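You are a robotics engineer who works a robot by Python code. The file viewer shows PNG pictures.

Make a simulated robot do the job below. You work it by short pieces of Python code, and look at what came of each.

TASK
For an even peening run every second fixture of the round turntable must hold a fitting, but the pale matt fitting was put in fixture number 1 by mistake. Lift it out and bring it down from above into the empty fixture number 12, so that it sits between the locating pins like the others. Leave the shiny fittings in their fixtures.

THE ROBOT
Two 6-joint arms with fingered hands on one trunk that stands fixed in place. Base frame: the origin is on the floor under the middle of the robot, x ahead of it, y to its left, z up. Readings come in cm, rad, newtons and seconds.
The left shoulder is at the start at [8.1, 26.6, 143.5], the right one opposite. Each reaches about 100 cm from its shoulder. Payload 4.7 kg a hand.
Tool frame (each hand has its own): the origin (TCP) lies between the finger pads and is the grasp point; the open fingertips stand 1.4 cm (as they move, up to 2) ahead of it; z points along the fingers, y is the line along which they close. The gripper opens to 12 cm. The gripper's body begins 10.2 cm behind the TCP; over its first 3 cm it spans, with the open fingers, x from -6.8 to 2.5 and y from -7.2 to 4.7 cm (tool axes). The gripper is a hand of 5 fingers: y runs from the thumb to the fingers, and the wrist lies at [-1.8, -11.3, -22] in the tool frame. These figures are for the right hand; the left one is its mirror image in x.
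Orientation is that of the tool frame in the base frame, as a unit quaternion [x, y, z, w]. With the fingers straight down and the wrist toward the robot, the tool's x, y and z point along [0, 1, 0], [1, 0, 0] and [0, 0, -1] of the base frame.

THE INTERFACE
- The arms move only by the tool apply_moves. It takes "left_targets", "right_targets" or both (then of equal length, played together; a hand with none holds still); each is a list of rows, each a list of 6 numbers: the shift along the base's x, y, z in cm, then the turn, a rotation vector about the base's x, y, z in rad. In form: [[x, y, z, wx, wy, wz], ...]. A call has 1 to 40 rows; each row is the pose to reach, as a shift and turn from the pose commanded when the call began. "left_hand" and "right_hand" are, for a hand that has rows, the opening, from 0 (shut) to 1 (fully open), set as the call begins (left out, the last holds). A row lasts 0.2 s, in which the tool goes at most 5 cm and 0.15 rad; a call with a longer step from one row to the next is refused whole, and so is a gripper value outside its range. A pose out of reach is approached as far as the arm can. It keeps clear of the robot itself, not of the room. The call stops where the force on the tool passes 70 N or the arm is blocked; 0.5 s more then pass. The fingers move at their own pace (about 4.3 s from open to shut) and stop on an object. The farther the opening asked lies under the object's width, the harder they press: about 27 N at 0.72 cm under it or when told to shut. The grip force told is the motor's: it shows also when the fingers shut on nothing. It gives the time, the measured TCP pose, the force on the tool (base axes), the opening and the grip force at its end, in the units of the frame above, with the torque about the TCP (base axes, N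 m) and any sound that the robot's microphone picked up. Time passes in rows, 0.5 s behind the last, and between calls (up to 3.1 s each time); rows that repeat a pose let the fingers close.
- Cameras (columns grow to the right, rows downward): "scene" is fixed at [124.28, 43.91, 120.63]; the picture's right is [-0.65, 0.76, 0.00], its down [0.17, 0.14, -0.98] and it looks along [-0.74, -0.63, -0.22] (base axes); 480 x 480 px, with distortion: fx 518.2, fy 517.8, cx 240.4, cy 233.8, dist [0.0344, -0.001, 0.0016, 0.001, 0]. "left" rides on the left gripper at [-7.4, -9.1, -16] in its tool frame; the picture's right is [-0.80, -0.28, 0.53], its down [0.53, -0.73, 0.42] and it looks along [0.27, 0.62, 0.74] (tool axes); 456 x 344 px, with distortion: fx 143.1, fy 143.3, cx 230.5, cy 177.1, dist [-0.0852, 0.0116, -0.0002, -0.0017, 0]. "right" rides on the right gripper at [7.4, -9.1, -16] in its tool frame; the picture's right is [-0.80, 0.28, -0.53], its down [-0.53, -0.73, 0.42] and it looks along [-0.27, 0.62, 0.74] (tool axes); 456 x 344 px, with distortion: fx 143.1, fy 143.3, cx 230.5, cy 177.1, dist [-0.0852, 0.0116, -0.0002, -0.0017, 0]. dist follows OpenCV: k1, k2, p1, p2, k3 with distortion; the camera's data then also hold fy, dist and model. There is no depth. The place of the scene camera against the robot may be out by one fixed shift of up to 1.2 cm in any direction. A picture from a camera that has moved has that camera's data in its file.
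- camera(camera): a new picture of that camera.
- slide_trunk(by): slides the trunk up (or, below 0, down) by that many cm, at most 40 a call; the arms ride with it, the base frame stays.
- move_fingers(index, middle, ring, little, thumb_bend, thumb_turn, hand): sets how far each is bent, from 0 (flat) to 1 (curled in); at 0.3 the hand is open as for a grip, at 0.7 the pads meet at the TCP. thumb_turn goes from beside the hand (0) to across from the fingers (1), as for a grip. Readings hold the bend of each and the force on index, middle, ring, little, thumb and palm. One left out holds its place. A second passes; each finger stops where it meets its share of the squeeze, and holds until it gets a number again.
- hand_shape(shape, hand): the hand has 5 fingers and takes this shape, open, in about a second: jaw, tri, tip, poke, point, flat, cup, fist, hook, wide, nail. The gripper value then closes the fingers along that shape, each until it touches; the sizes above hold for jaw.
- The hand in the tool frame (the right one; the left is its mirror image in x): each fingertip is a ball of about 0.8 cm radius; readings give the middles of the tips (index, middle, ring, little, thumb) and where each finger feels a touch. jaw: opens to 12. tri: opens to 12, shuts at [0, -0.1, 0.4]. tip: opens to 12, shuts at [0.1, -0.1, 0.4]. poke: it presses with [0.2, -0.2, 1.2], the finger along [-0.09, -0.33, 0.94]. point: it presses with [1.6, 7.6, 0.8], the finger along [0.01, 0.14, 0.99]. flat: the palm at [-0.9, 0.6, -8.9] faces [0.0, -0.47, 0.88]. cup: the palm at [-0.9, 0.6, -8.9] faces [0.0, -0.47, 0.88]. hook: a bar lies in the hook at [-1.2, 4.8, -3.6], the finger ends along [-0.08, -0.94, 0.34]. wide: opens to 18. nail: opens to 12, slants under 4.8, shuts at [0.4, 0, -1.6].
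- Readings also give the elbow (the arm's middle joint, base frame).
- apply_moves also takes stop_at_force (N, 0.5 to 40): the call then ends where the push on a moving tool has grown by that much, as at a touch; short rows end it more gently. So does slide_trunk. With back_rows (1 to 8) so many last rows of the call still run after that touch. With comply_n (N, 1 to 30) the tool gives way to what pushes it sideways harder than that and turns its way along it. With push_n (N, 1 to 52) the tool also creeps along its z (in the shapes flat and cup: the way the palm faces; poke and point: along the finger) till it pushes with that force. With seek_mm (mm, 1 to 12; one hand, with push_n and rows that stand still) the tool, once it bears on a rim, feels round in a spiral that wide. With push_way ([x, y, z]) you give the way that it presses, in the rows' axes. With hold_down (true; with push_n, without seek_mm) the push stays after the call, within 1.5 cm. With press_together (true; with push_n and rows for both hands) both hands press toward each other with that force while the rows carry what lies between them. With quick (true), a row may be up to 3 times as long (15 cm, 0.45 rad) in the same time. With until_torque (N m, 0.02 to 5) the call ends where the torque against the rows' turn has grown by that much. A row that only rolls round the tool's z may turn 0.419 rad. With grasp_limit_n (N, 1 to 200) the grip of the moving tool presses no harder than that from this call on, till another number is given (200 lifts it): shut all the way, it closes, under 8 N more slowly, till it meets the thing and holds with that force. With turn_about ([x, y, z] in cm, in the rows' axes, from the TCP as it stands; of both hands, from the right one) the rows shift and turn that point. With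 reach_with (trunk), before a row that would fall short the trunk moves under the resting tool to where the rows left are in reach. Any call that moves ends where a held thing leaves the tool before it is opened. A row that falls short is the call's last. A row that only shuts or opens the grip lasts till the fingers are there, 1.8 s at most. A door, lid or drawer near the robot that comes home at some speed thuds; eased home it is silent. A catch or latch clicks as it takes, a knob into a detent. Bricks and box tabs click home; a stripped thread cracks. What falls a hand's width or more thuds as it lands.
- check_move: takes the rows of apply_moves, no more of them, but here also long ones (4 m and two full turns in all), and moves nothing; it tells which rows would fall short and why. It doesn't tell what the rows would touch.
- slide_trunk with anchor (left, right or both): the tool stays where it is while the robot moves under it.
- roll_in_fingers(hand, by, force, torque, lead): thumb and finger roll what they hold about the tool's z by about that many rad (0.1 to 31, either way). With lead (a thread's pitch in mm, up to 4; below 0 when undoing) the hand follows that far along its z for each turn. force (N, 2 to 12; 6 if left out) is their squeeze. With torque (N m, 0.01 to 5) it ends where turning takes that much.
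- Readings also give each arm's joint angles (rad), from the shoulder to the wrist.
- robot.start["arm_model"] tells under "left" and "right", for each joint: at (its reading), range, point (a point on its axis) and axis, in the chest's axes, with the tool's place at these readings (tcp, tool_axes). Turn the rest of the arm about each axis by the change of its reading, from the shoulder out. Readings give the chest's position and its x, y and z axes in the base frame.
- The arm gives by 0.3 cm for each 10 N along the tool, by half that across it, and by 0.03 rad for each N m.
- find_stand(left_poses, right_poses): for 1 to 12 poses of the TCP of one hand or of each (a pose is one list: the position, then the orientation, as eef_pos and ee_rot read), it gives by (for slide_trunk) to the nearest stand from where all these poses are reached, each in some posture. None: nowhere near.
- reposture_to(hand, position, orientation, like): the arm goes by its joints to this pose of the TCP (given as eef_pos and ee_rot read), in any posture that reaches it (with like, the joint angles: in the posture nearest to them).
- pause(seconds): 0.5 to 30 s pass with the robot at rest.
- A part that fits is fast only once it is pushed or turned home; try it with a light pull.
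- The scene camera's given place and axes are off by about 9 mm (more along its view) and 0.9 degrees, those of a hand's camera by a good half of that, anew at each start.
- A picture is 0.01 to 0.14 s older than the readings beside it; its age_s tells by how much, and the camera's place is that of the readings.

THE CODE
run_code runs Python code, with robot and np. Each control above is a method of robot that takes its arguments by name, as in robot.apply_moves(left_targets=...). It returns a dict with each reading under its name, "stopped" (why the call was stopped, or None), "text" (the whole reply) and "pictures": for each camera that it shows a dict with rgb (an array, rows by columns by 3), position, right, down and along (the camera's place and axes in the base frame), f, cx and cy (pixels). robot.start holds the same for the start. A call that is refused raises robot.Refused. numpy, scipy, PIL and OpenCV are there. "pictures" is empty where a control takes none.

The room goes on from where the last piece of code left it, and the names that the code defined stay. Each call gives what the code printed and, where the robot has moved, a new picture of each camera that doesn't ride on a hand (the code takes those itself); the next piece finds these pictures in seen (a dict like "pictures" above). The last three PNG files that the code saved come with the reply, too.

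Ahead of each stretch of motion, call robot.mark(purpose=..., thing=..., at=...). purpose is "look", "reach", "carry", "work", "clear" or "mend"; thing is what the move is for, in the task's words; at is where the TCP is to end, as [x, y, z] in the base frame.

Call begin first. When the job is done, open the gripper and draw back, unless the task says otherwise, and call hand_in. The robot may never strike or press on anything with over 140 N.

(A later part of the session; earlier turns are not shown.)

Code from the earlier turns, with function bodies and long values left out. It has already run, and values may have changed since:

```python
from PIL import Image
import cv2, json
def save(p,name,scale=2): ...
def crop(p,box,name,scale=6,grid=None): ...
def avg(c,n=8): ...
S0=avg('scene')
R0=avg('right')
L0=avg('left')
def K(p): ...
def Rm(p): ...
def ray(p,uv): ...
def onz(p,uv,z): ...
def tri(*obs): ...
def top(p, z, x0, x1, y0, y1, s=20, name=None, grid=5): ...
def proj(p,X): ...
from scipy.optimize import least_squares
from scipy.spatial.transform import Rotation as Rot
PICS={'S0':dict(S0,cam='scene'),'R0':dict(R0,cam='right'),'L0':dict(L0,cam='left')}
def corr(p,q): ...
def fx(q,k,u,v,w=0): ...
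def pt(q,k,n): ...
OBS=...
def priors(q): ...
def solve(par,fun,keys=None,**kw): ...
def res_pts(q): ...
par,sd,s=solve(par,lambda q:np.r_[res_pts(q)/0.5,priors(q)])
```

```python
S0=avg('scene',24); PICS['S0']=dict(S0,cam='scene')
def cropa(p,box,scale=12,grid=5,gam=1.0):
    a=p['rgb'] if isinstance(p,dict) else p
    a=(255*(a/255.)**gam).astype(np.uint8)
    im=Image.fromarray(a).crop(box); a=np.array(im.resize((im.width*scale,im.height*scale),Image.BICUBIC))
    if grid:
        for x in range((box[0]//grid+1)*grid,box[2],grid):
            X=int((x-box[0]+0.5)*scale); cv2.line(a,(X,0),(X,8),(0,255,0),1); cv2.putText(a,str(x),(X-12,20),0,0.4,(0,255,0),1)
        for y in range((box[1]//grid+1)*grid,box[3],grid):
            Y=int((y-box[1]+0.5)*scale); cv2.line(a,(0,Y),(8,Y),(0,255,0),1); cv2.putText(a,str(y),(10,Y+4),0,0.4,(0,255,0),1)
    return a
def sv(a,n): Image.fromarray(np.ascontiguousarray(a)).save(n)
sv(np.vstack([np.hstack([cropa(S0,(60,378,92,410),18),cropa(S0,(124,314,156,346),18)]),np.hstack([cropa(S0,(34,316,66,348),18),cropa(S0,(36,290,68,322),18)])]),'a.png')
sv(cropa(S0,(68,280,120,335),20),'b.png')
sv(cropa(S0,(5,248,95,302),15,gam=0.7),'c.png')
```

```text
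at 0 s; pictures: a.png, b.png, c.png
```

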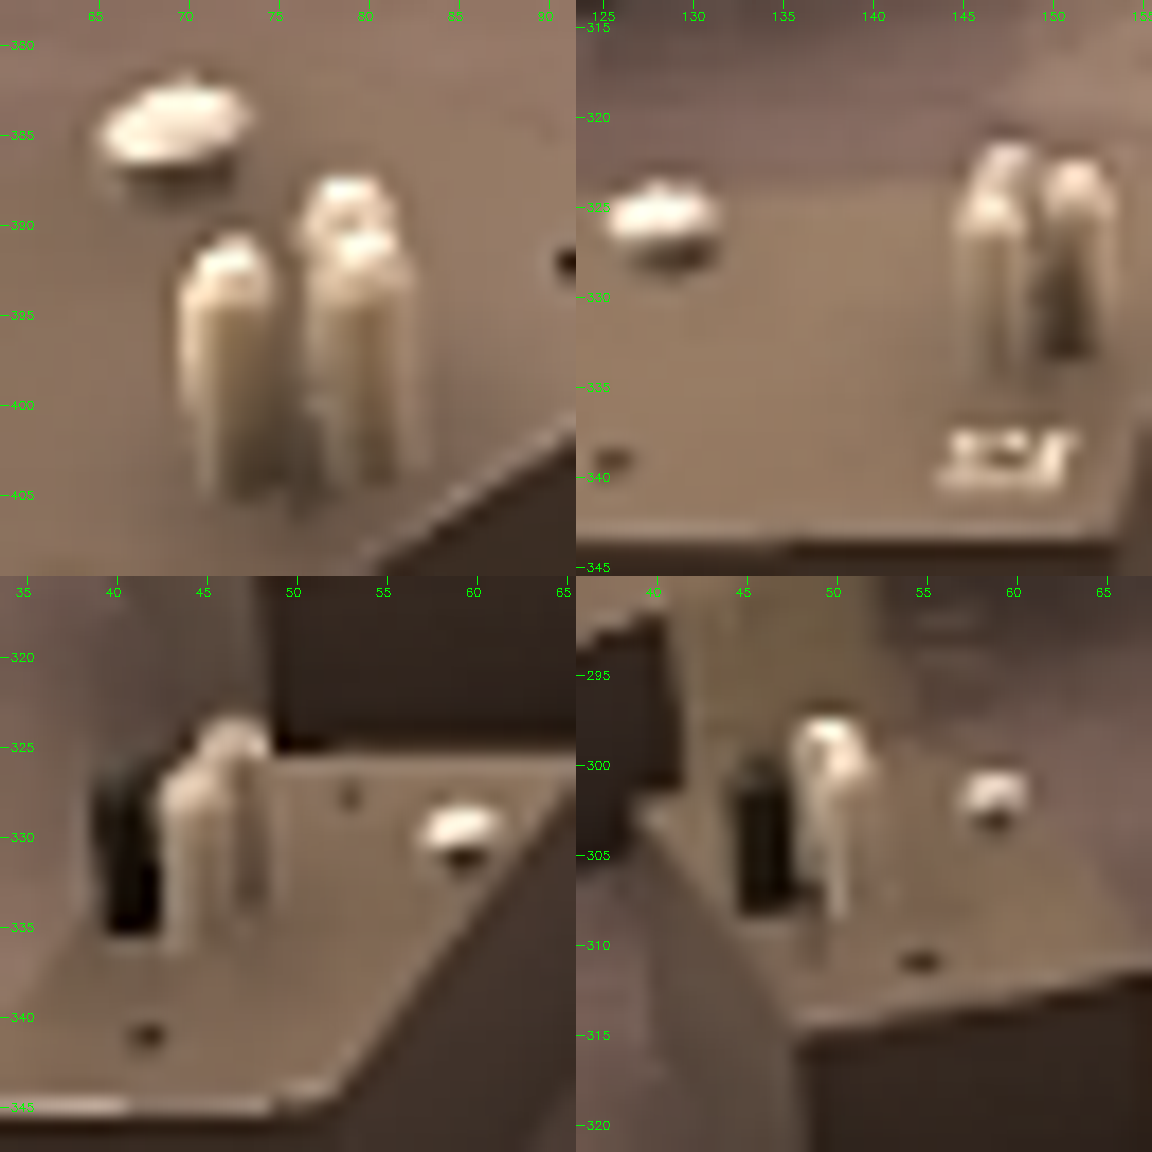

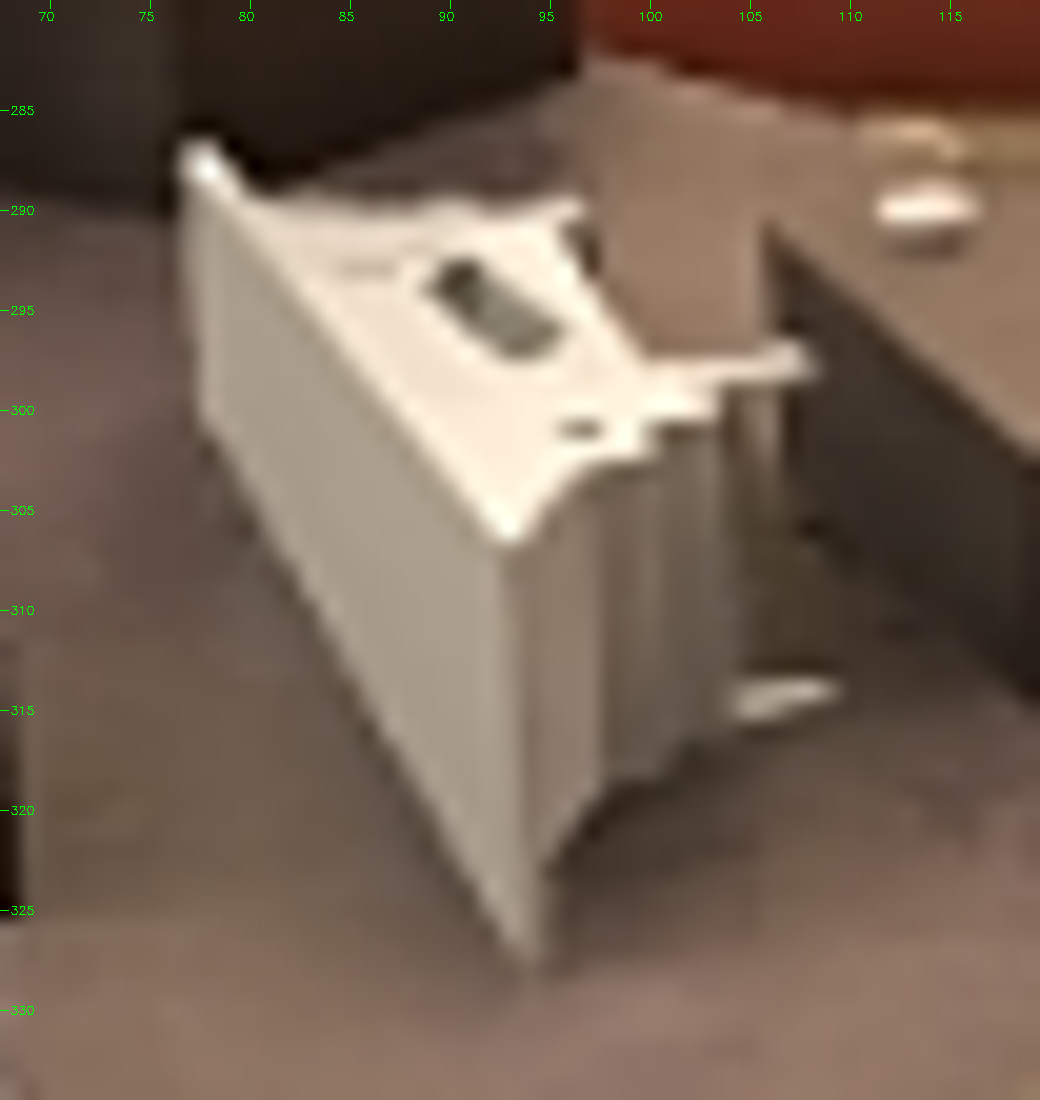

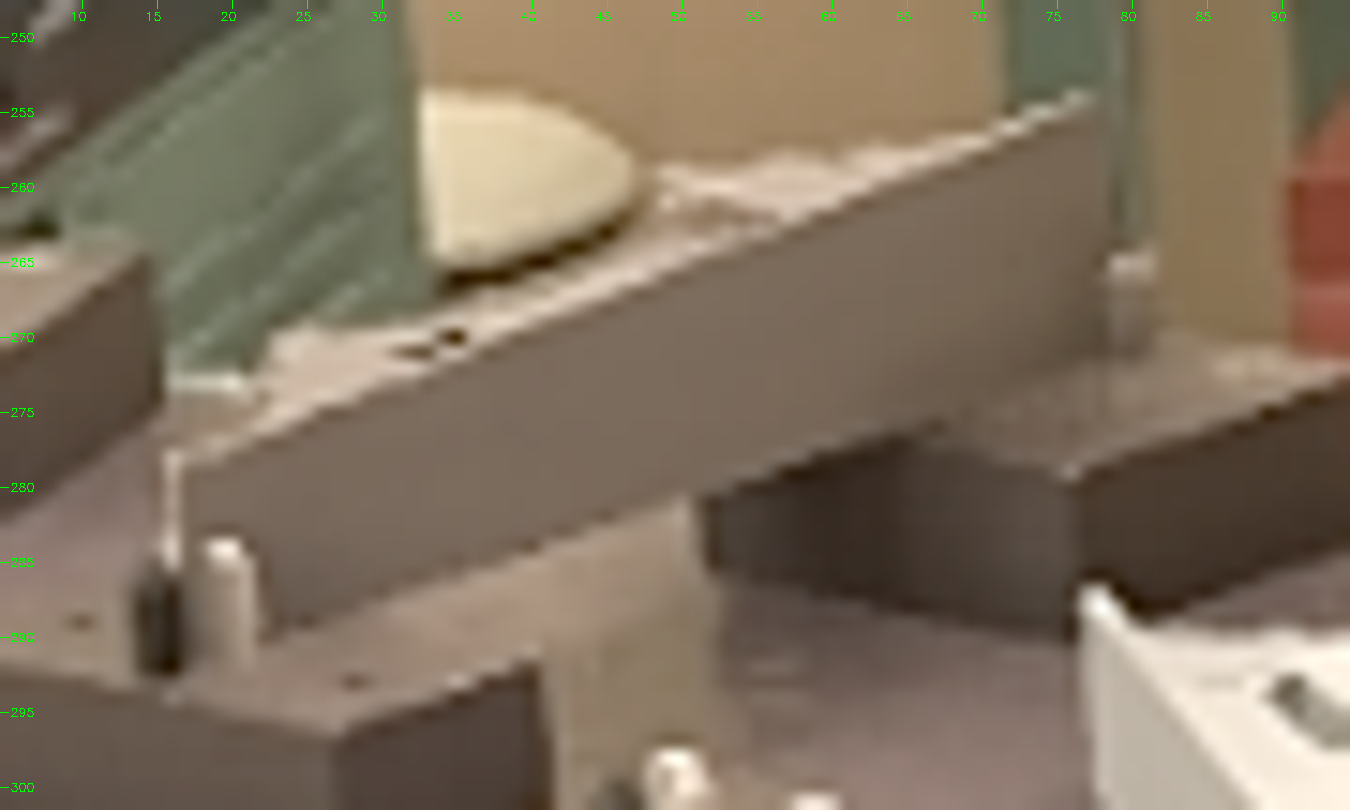

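```python
for n,(u,v,w) in dict(pA=(46,-.7,2),pB=(46,.7,2),pC=(47,0,2),pD=(29,-.7,2),pE=(29,.7,2),pF=(28,0,2),bO=(43,3,.5),bI=(30.5,2,.5),hC=(29,-3,0),hD=(29,3,0)).items():
    par[n+'u']=u;par[n+'v']=v
    if w: par[n+'w']=w
OBS+=[('S0',11,'pA',72.1,391.7),('S0',11,'pB',78.7,387.9),('S0',11,'pC',79.5,391.0),
('S0',12,'pA',146.5,324.8),('S0',12,'pB',147.4,322.0),('S0',12,'pC',151.3,323.0),
('S0',12,'pD',44.3,326.7),('S0',12,'pE',46.5,323.9),('S0',12,'pF',40.6,325.8),
('S0',13,'pD',50.2,299.6),('S0',13,'pE',49.4,297.9),('S0',13,'pF',45.5,299.5),
('S0',14,'pD',19.4,283.9),('S0',14,'pF',14.7,285.2),('S0',14,'pC',80,264.9),
('L0',11,'pA',387.7,81.5),('L0',11,'pB',392.8,82.5),('L0',11,'pC',388.3,84.7),
('S0',11,'bO',69.2,384.4),('S0',12,'bO',128.2,325.4),('S0',13,'bO',113.7,289.9),('L0',11,'bO',412.5,77.8),('R0',12,'bO',170.4,144.3),('R0',13,'bO',202.5,194.7),('R0',11,'bO',171.7,104.5),
('S0',12,'bI',59.1,329.4),('S0',13,'bI',58.7,301.3),('S0',11,'bI',4.5,369.7),('R0',12,'bI',199.3,143.2),('L0',9,'bI',367.3,17.2),
('S0',12,'hC',41.7,341),('S0',13,'hC',54.7,311),('S0',14,'hC',28.2,293),('L0',11,'hC',429.8,37),('S0',12,'hD',53,327.8),('S0',14,'hD',9.8,289),('S0',11,'hD',6.8,364.9),('S0',12,'hA',125.5,339)]
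par,sd,s=solve(par,lambda q:np.r_[res_pts(q)/0.4,priors(q)])
for n in ['pA','pB','pC','pD','pE','pF','bO','bI','hA','hB','hC','hD']: print(n,np.array([par[n+'u'],par[n+'v'],par.get(n+'w',0)]))
print({k:round(par[k],3) for k in list(par)[:13]})
print(res_pts(par).std(),abs(res_pts(par)).max())
def tofx(q,k,X):
    t=q['th']+np.radians(30)*(k-12); d=np.array(X)-[q['cx'],q['cy'],q['zt']]
    return np.stack([d[...,0]*np.cos(t)+d[...,1]*np.sin(t),-d[...,0]*np.sin(t)+d[...,1]*np.cos(t),d[...,2]],-1)
def onv(q,p,k,uv,v):
    o,d=ray(p,uv); a=tofx(q,k,o); b=tofx(q,k,o+d)-a; return a+b*(v-a[1])/b[1]
Sc=corr(PICS['S0'],par);Rc=corr(PICS['R0'],par);Lc=corr(PICS['L0'],par)
v0=(par['pAv']+par['pBv']+par['pDv']+par['pEv'])/4
for uv in [(77.5,254.5),(16.5,278.5),(78.5,270.8),(22,290.3),(51,281)]: print(onv(par,Sc,14,uv,v0-0.15))
print('tip',tri((Sc,(92.8,306.3)),(Rc,(197,160.3))))
print('tip2',tri((Sc,(77.3,287)),(Rc,(224.5,199.5))))
for uv in [(93.8,328),(77.8,300.5)]: print(onz(Sc,uv,par['zt']-par['h']))
```

```text
pA [47.49 -0.68  1.9 ]
pB [47.53  0.49  1.92]
pC [48.26 -0.03  1.84]
pD [29.11 -0.61  1.86]
pE [29.15  0.52  1.89]
pF [28.28 -0.06  1.82]
bO [43.56  2.44  0.56]
bI [31.13  1.23  0.52]
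hA [43.98 -2.76  0.  ]
hB [47.39  2.97  0.  ]
hC [29.33 -2.92  0.  ]
hD [29.32  3.12  0.  ]
{'cx': np.float64(99.873), 'cy': np.float64(-63.793), 'zt': np.float64(81.675), 'th': np.float64(2.312), 'h': np.float64(2.959), 'ou0': np.float64(42.283), 'ou1': np.float64(49.199), 'ov0': np.float64(-4.556), 'ov1': np.float64(4.355), 'iu0': np.float64(27.692), 'iu1': np.float64(31.572), 'iv0': np.float64(-4.431), 'iv1': np.float64(4.285)}
0.2853436350577382 1.153183506459719
[47.5  -0.22  4.59]
[28.8  -0.22  3.26]
[47.46 -0.22  0.22]
[29.96 -0.22  0.11]
[38.39 -0.22 -0.02]
tip (array([ 68.6 , -44.81,  83.31]), [array([-0.1, -0.1]), array([-0.1,  0. ])])
tip2 (array([ 61.12, -62.  ,  81.77]), [array([0.9, 0.5]), array([ 0.5, -0.2])])
[ 68.75 -44.64  78.72]
[ 61.55 -61.82  78.72]
at 0 s; pictures: none, as the robot has not moved
```

```python
Rdown=Rot.from_matrix(np.array([[0,1,0],[1,0,0],[0,0,-1.]]).T)
def Ryaw(deg): return Rot.from_euler('z',deg,degrees=True)*Rdown
p0=np.array(robot.start['right_eef_pos']); r0=Rot.from_quat(robot.start['right_ee_rot'])
print(robot.start['right_eef_pos'],robot.start['right_ee_rot'])
poses=[([53,-50,97],-15),([63.2,-52.6,90],-23),([63.2,-52.6,80.5],-23),([63.2,-52.6,90],-23),([72.7,-36.8,90],42.5),([72.7,-36.8,83.5],42.5)]
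rows=[list(np.array(p)-p0)+list((Ryaw(y)*r0.inv()).as_rotvec()) for p,y in poses]
print(robot.check_move(right_targets=rows)['text'])
print(robot.find_stand(right_poses=[list(p)+list(Ryaw(y).as_quat()) for p,y in poses])['text'])
a=cropa(R0,(190,150,290,280),9,10)
for t in robot.start['right_fingertips']:
    X=p0+r0.apply(t)
    for pc,col in [(R0,(255,0,0)),(Rc,(0,255,255))]:
        uv=proj(pc,X)[0]; rad=0.8*143/((X-pc['position'])@pc['along'])
        cv2.circle(a,(int((uv[0]-190+.5)*9),int((uv[1]-150+.5)*9)),int(rad*9),col,1)
sv(a,'a.png')
sv(cropa(L0,(315,10,405,80),14,5),'b.png')
sv(cropa(R0,(185,152,235,208),20,5,gam=1.5),'c.png')
```

```text
[42.2, -52.03, 112.09] [0.707, 0.707, 0.0, -0.001]
every row is in reach
right fingertips at the last pose, as now bent (base frame): [[77.1, -31.8, 83.4], [78.4, -33.3, 83.3], [79.8, -34.7, 83.8], [80.9, -36.1, 86.0], [67.4, -41.6, 83.4]]
by: -30.0
at 0 s; pictures: scene, a.png, b.png, c.png
```

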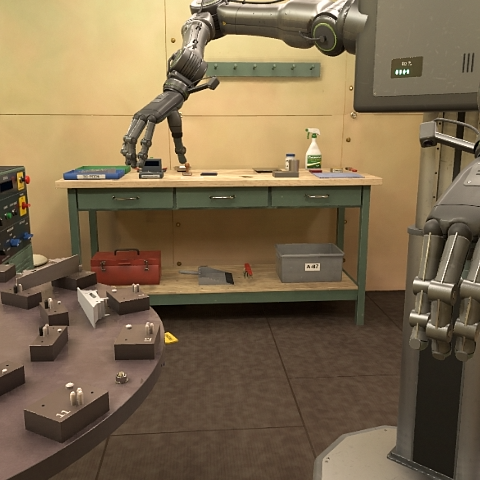

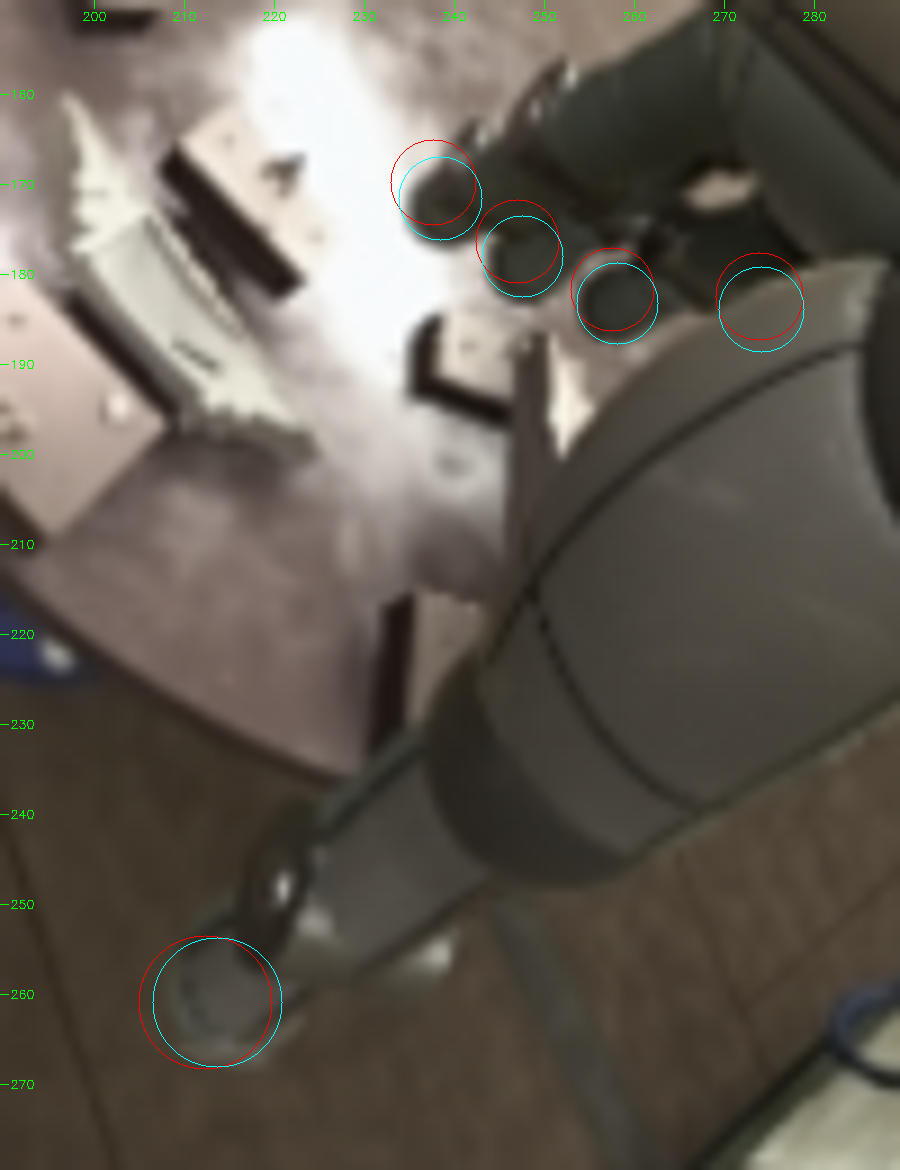

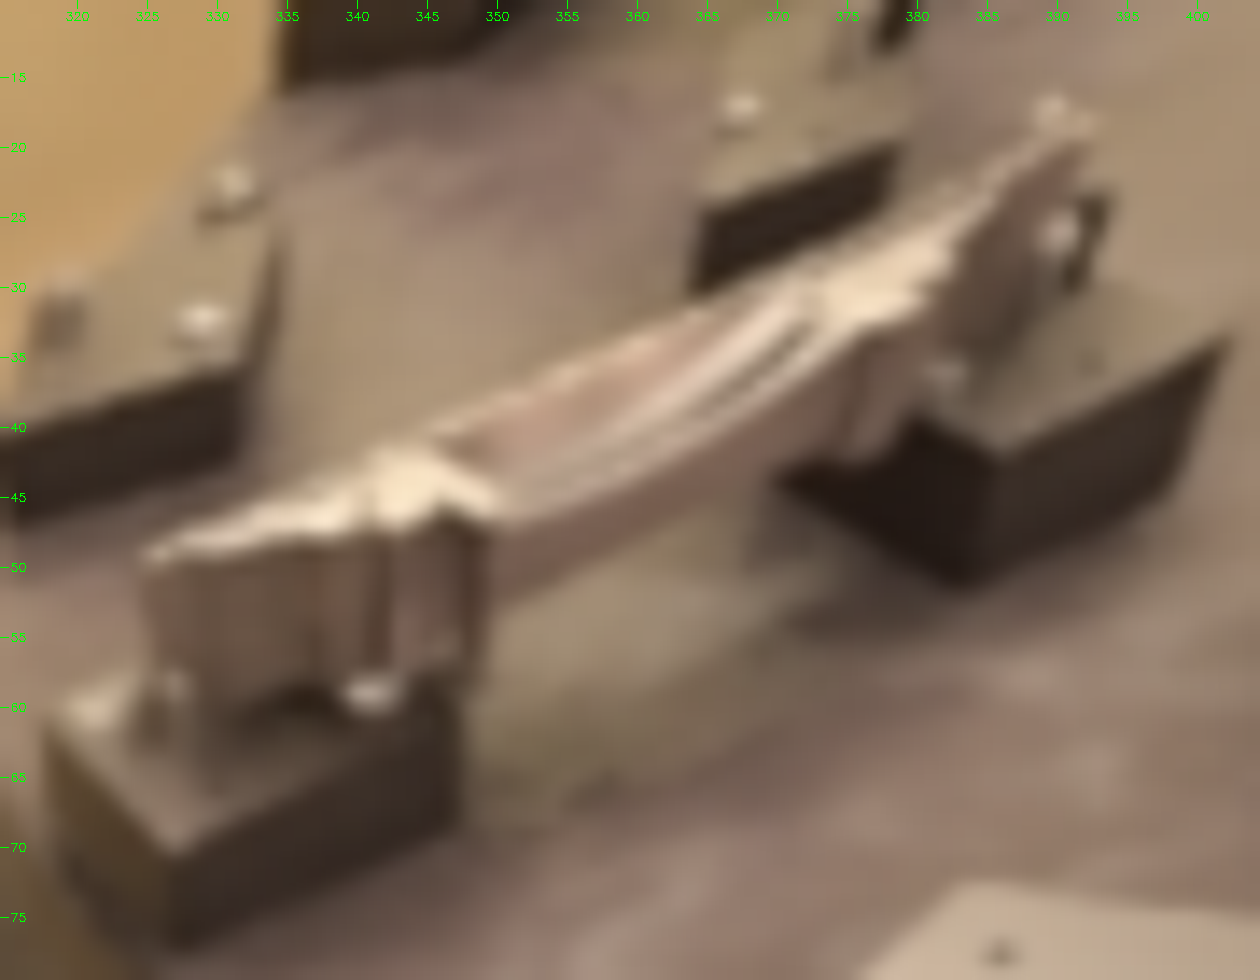

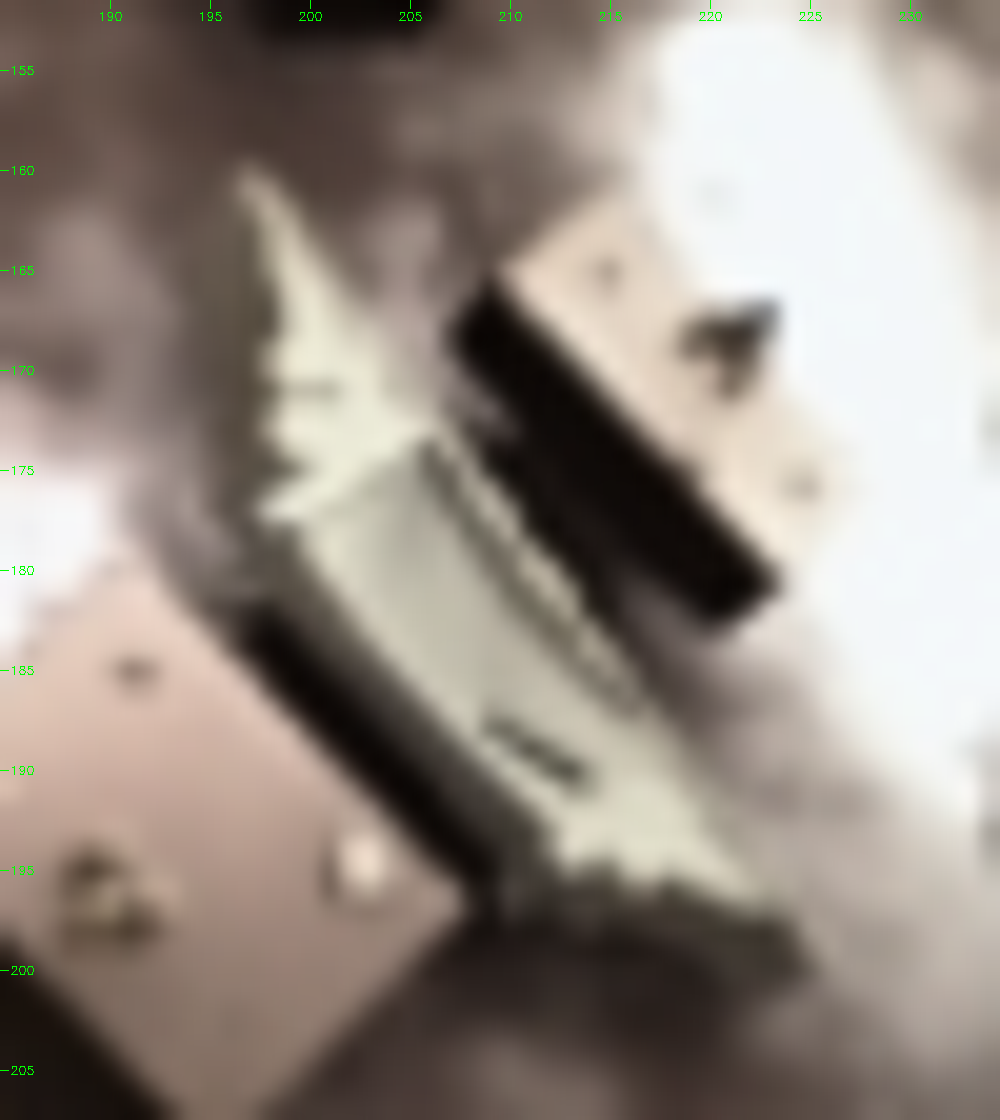

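```python
AM=robot.start['arm_model']
def fk(side,qj,chest=None,axes=None):
    m=AM[side]; R=np.eye(3); t=np.zeros(3); pts=[]
    for i in range(7):
        ax=np.array(m['axis'][i]); pnt=np.array(m['point'][i]); pts.append(R@pnt+t)
        if np.linalg.norm(ax)<.5: continue
        Ri=Rot.from_rotvec(ax*(qj[i]-m['at'][i])).as_matrix()
        t=t+R@(pnt-Ri@pnt); R=R@Ri
    A=np.array(axes if axes is not None else robot.start['chest axes']).T; c=np.array(chest if chest is not None else robot.start['chest position'])
    return c+A@(R@m['tcp']+t),Rot.from_matrix(A@R@np.array(m['tool_axes']).T),[c+A@p for p in pts]
def ik(side,p,r,q0,chest=None):
    idx=[0,1,3,4,5,6]; rg=np.array(AM[side]['range'])[idx]
    def f(x):
        q=np.zeros(7);q[idx]=x; a,b,_=fk(side,q,chest); return np.r_[a-p,30*(b*r.inv()).as_rotvec()]
    s=least_squares(f,np.clip(np.array(q0)[idx],rg[:,0]+1e-3,rg[:,1]-1e-3),bounds=(rg[:,0],rg[:,1])); q=np.zeros(7);q[idx]=s.x
    return q,np.linalg.norm(s.fun),np.linalg.svd(s.jac)[1][-1]
for dz in [0,-15,-30]:
    q=robot.start['right_joint angles']; ch=np.array(robot.start['chest position'])+[0,0,dz]
    for p,y in poses:
        q,e,sm=ik('right',np.array(p),Ryaw(y),q,ch); print(dz,p,y,q,round(e,2),round(sm,1),fk('right',q,ch)[2][3])
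print('tip2',tri((Sc,(77.5,287)),(Rc,(223.3,197.3))))
print('lug',tri((Sc,(108,297.5)),(Rc,(197.6,177.2))))
print('lug2',tri((Sc,(96.5,289.8)),(Rc,(212.7,194.6))))
top(Rc,82.3,52,76,-66,-40,40,'a.png',2);
```

```text
0 [53, -50, 97] -15 [ 0.    0.74  0.    1.98  0.45 -1.31  0.54] 0.0 12.9 [ 10.38 -55.48 111.62]
0 [63.2, -52.6, 90] -23 [ 0.22  0.58  0.    1.53  0.29 -1.16  0.48] 0.0 14.2 [ 19.44 -49.48 109.  ]
0 [63.2, -52.6, 80.5] -23 [ 0.22  0.48  0.    1.28  0.23 -0.92  0.42] 0.0 12.1 [ 19.84 -46.01 107.06]
0 [63.2, -52.6, 90] -23 [ 0.22  0.58  0.    1.53  0.29 -1.16  0.48] 0.0 14.2 [ 19.44 -49.48 109.  ]
0 [72.7, -36.8, 90] 42.5 [ 0.55  0.45  0.    1.07  0.9  -1.2  -0.87] 0.0 10.4 [ 32.92 -42.79 112.52]
0 [72.7, -36.8, 83.5] 42.5 [ 0.57  0.41  0.    0.85  0.94 -1.06 -1.03] 0.0 7.9 [ 33.87 -40.98 112.4 ]
-15 [53, -50, 97] -15 [ 0.13  1.05  0.    2.17  0.73 -1.51  0.78] 0.0 9.6 [ 14.64 -63.56 107.66]
-15 [63.2, -52.6, 90] -23 [ 0.3   0.76  0.    1.79  0.46 -1.49  0.59] 0.0 14.0 [ 22.11 -55.43 100.01]
-15 [63.2, -52.6, 80.5] -23 [ 0.24  0.64  0.    1.65  0.34 -1.29  0.52] 0.0 14.6 [ 20.06 -51.65  95.77]
-15 [63.2, -52.6, 90] -23 [ 0.3   0.76  0.    1.79  0.46 -1.49  0.59] 0.0 14.0 [ 22.11 -55.43 100.01]
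-15 [72.7, -36.8, 90] 42.5 [ 0.61  0.56  0.    1.37  0.94 -1.46 -0.6 ] 0.0 13.3 [ 34.59 -46.53 101.3 ]
-15 [72.7, -36.8, 83.5] 42.5 [ 0.57  0.51  0.    1.27  0.91 -1.36 -0.7 ] 0.0 12.3 [ 33.41 -44.98  99.18]
-30 [53, -50, 97] -15 [-0.47  2.46  0.    2.15  0.99 -0.41  1.68] 0.0 4.2 [ 19.63 -54.8  142.6 ]
-30 [63.2, -52.6, 90] -23 [-0.78  2.57  0.    1.92  0.21 -0.22  2.59] 6.49 3.2 [ 26.87 -52.76 139.93]
-30 [63.2, -52.6, 80.5] -23 [-0.94  2.57  0.    1.95 -0.24 -0.35  3.  ] 10.34 5.1 [ 29.16 -53.78 136.63]
-30 [63.2, -52.6, 90] -23 [-0.78  2.57  0.    1.92  0.21 -0.22  2.59] 6.49 3.2 [ 26.87 -52.76 139.93]
-30 [72.7, -36.8, 90] 42.5 [-0.76  2.57  0.    1.87  1.21  0.51  0.69] 18.28 6.0 [ 26.59 -52.65 140.27]
-30 [72.7, -36.8, 83.5] 42.5 [-0.86  2.57  0.    1.89  1.36  0.55  0.49] 20.58 6.1 [ 28.07 -53.25 138.35]
tip2 (array([ 61.56, -61.12,  82.05]), [array([1. , 0.6]), array([ 0.6, -0.3])])
lug (array([ 62.49, -48.34,  82.75]), [array([-0.2, -0.1]), array([-0.1,  0. ])])
lug2 (array([ 59.86, -56.53,  82.07]), [array([-0.2, -0.1]), array([-0.1,  0. ])])
at 0 s; pictures: a.png
```

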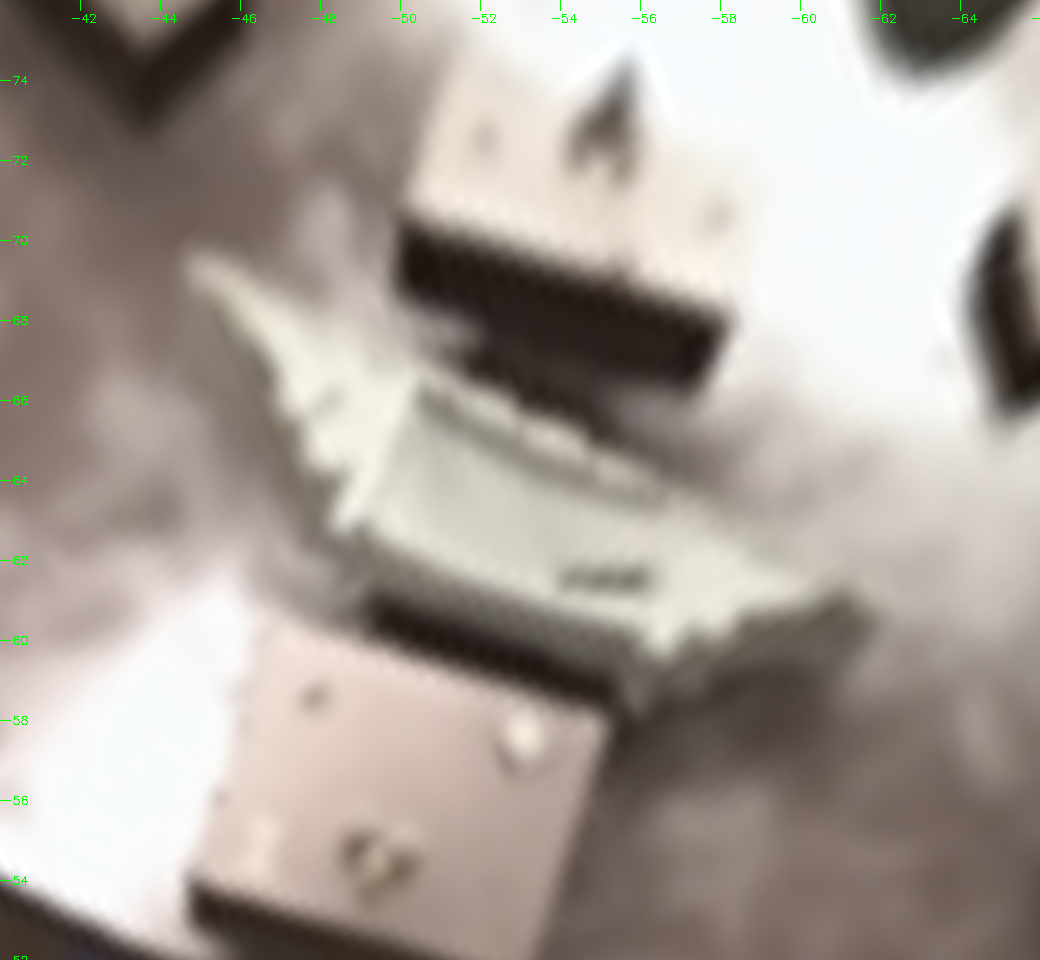

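```python
CMD={'p':p0.copy(),'r':r0}
LAST=robot.start
def show(r,side='right'):
    print('t',r['time_s'],'stopped',r['stopped'])
    for k in ['eef_pos','ee_rot','force','torque','grip_width','grasp_force','finger forces','fingertips']: print(' ',k,r[f'{side}_{k}'])
    print('  chest',r['chest position'])
def go(p,r=None,n=None,hand=None,vmax=3.5,hold=0,ease=True,**kw):
    global LAST
    p=np.array(p,float); r=CMD['r'] if r is None else r
    dp=p-CMD['p']; dr=(r*CMD['r'].inv()).as_rotvec()
    if n is None: n=int(max(2,np.ceil(1.5*np.linalg.norm(dp)/vmax),np.ceil(1.5*np.linalg.norm(dr)/0.13)))
    s=np.arange(1,n+1)/n
    if ease: s=s*s*(3-2*s)
    rows=[list(dp*k)+list(dr*k) for k in s]; rows+=[rows[-1]]*hold
    if hand is not None: kw['right_hand']=hand
    res=robot.apply_moves(right_targets=rows,**kw); LAST=res
    if res['stopped']: CMD['p']=np.array(res['right_eef_pos']); CMD['r']=Rot.from_quat(res['right_ee_rot'])
    else: CMD['p']=p; CMD['r']=r
    show(res); return res
def snap(name,c='right',n=8):
    p=avg(c,n); p['cam']=c; p['name']=name
    rd=robot.camera(camera=c); p['rd']={k:v for k,v in rd.items() if k!='pictures'}; p['last']={k:v for k,v in LAST.items() if k!='pictures'}
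    PICS[name]=p; return p
robot.mark(purpose='reach',thing='pale matt fitting',at=[63.4,-51.9,81.2])
go([55,-52,94],Ryaw(-18),hand=0.6)
R1=snap('R1'); print(R1['rd'].keys())
save(R1,'a.png',3)
```

```text
t 3.3 stopped None
  eef_pos [54.75, -52.04, 94.24]
  ee_rot [0.809, 0.588, -0.001, 0.001]
  force [-0.1, 0.0, 0.0]
  torque [-0.01, 0.0, 0.0]
  grip_width 7.12
  grasp_force 0.0
  finger forces [0.0, 0.0, 0.1, 0.0, 0.1, 0.1]
  fingertips [[0.69, 4.37, 0.44], [-1.29, 4.44, 0.54], [-3.28, 4.56, -0.02], [-5.11, 4.78, -1.49], [-0.05, -4.63, 0.42]]
  chest [0.49, -0.22, 143.2]
dict_keys(['stopped', 'text', 'taken'])
at 3 s; pictures: scene, a.png
```

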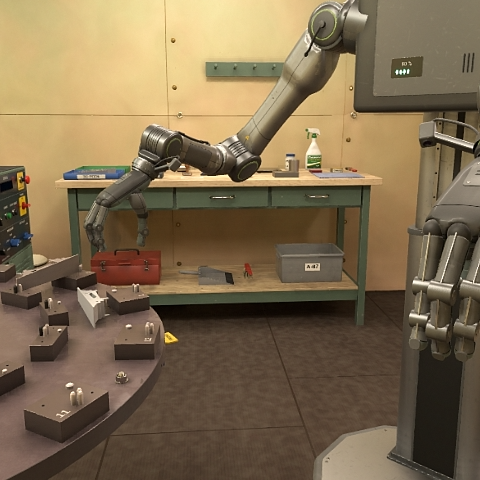

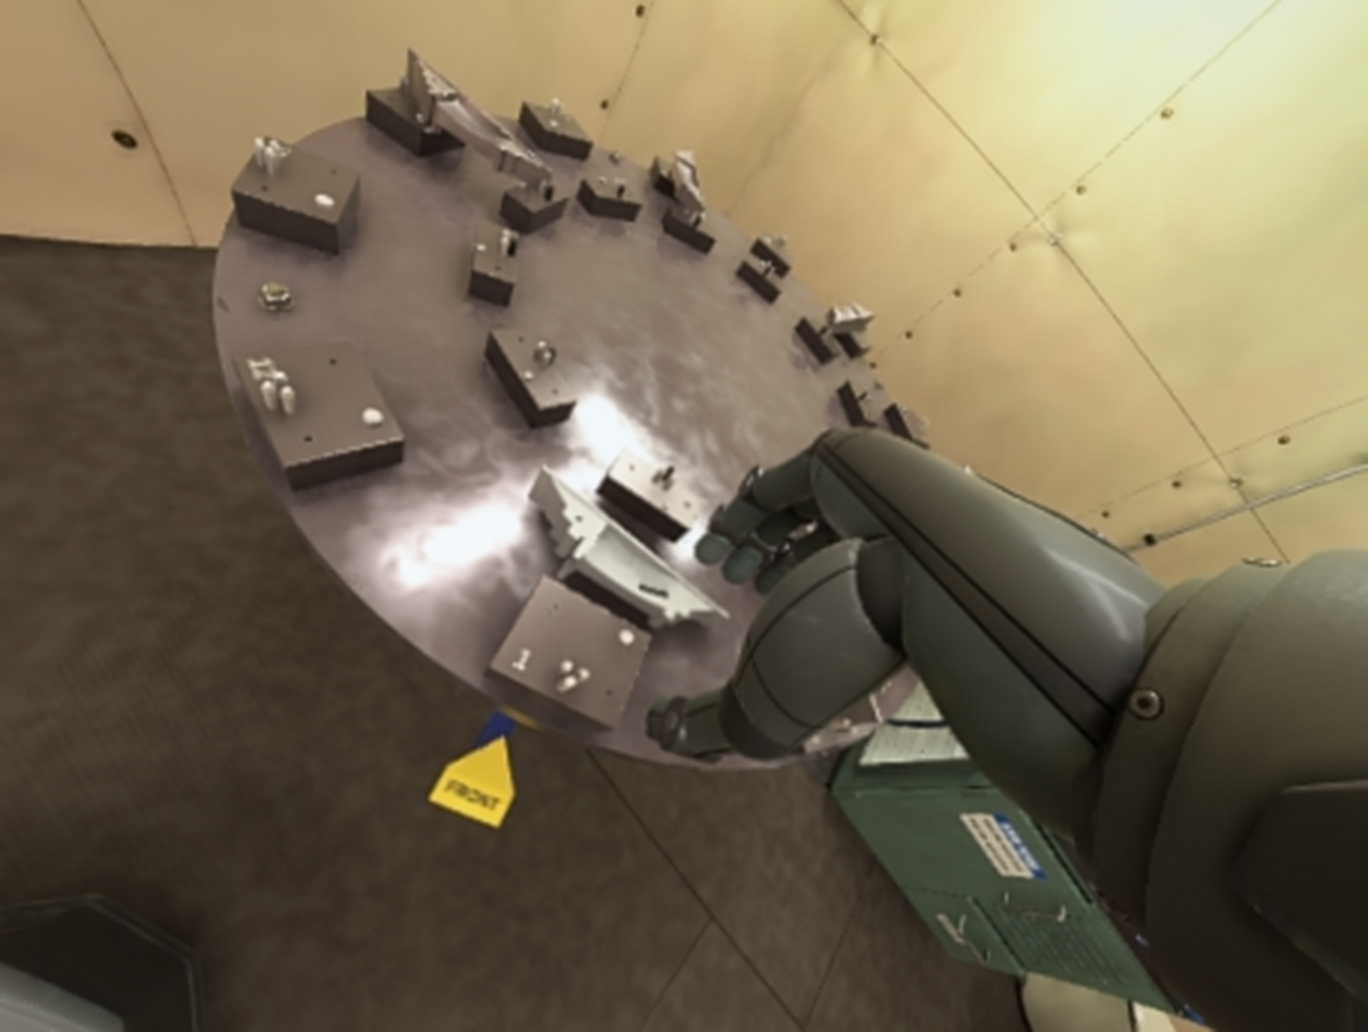

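```python
print(R1['rd'],R1['position'],R1['age_s'])
R1b=avg('right',8); print(R1b['position'],np.abs(R1b['rgb'].astype(float)-R1['rgb']).mean())
S1=snap('S1','scene')
def overlay(p,box,scale,q=None,ks=(9,10,11,12,13,14),extra=(),lines=(),gam=1,grid=10):
    q=q or par; pc=corr(p,q); a=cropa(p,box,scale,grid,gam)
    T=lambda X:(((proj(pc,X)-box[:2]+.5)*scale-.5)*16).astype(int)
    for k in ks:
        for n in ['pA','pB','pC','pD','pE','pF','bO','bI','hA','hB','hC','hD']+[b+i+j+'t' for b in 'oi' for i in '01' for j in '01']:
            cv2.circle(a,tuple(int(x) for x in T(pt(q,k,n))[0]),32,(255,0,0),-1,cv2.LINE_AA,4)
    for X in extra: cv2.circle(a,tuple(int(x) for x in T(X)[0]),32,(0,255,255),-1,cv2.LINE_AA,4)
    for A,B in lines:
        cv2.polylines(a,[T(np.linspace(A,B,12)).astype(np.int32)],False,(0,200,255),1,cv2.LINE_AA,4)
    return a
sv(cropa(R1,(160,145,250,225),14,5,1.2),'a.png')
sv(overlay(R1,(65,35,245,250),6),'b.png')
sv(cropa(S1,(70,150,190,270),9,10,0.7),'c.png')
```

```text
{'stopped': None, 'text': 'taken', 'taken': ''} [ 48.47 -42.31 110.17] 0.037
[ 48.47 -42.31 110.17] 1.1776485788113695
at 3 s; pictures: a.png, b.png, c.png
```

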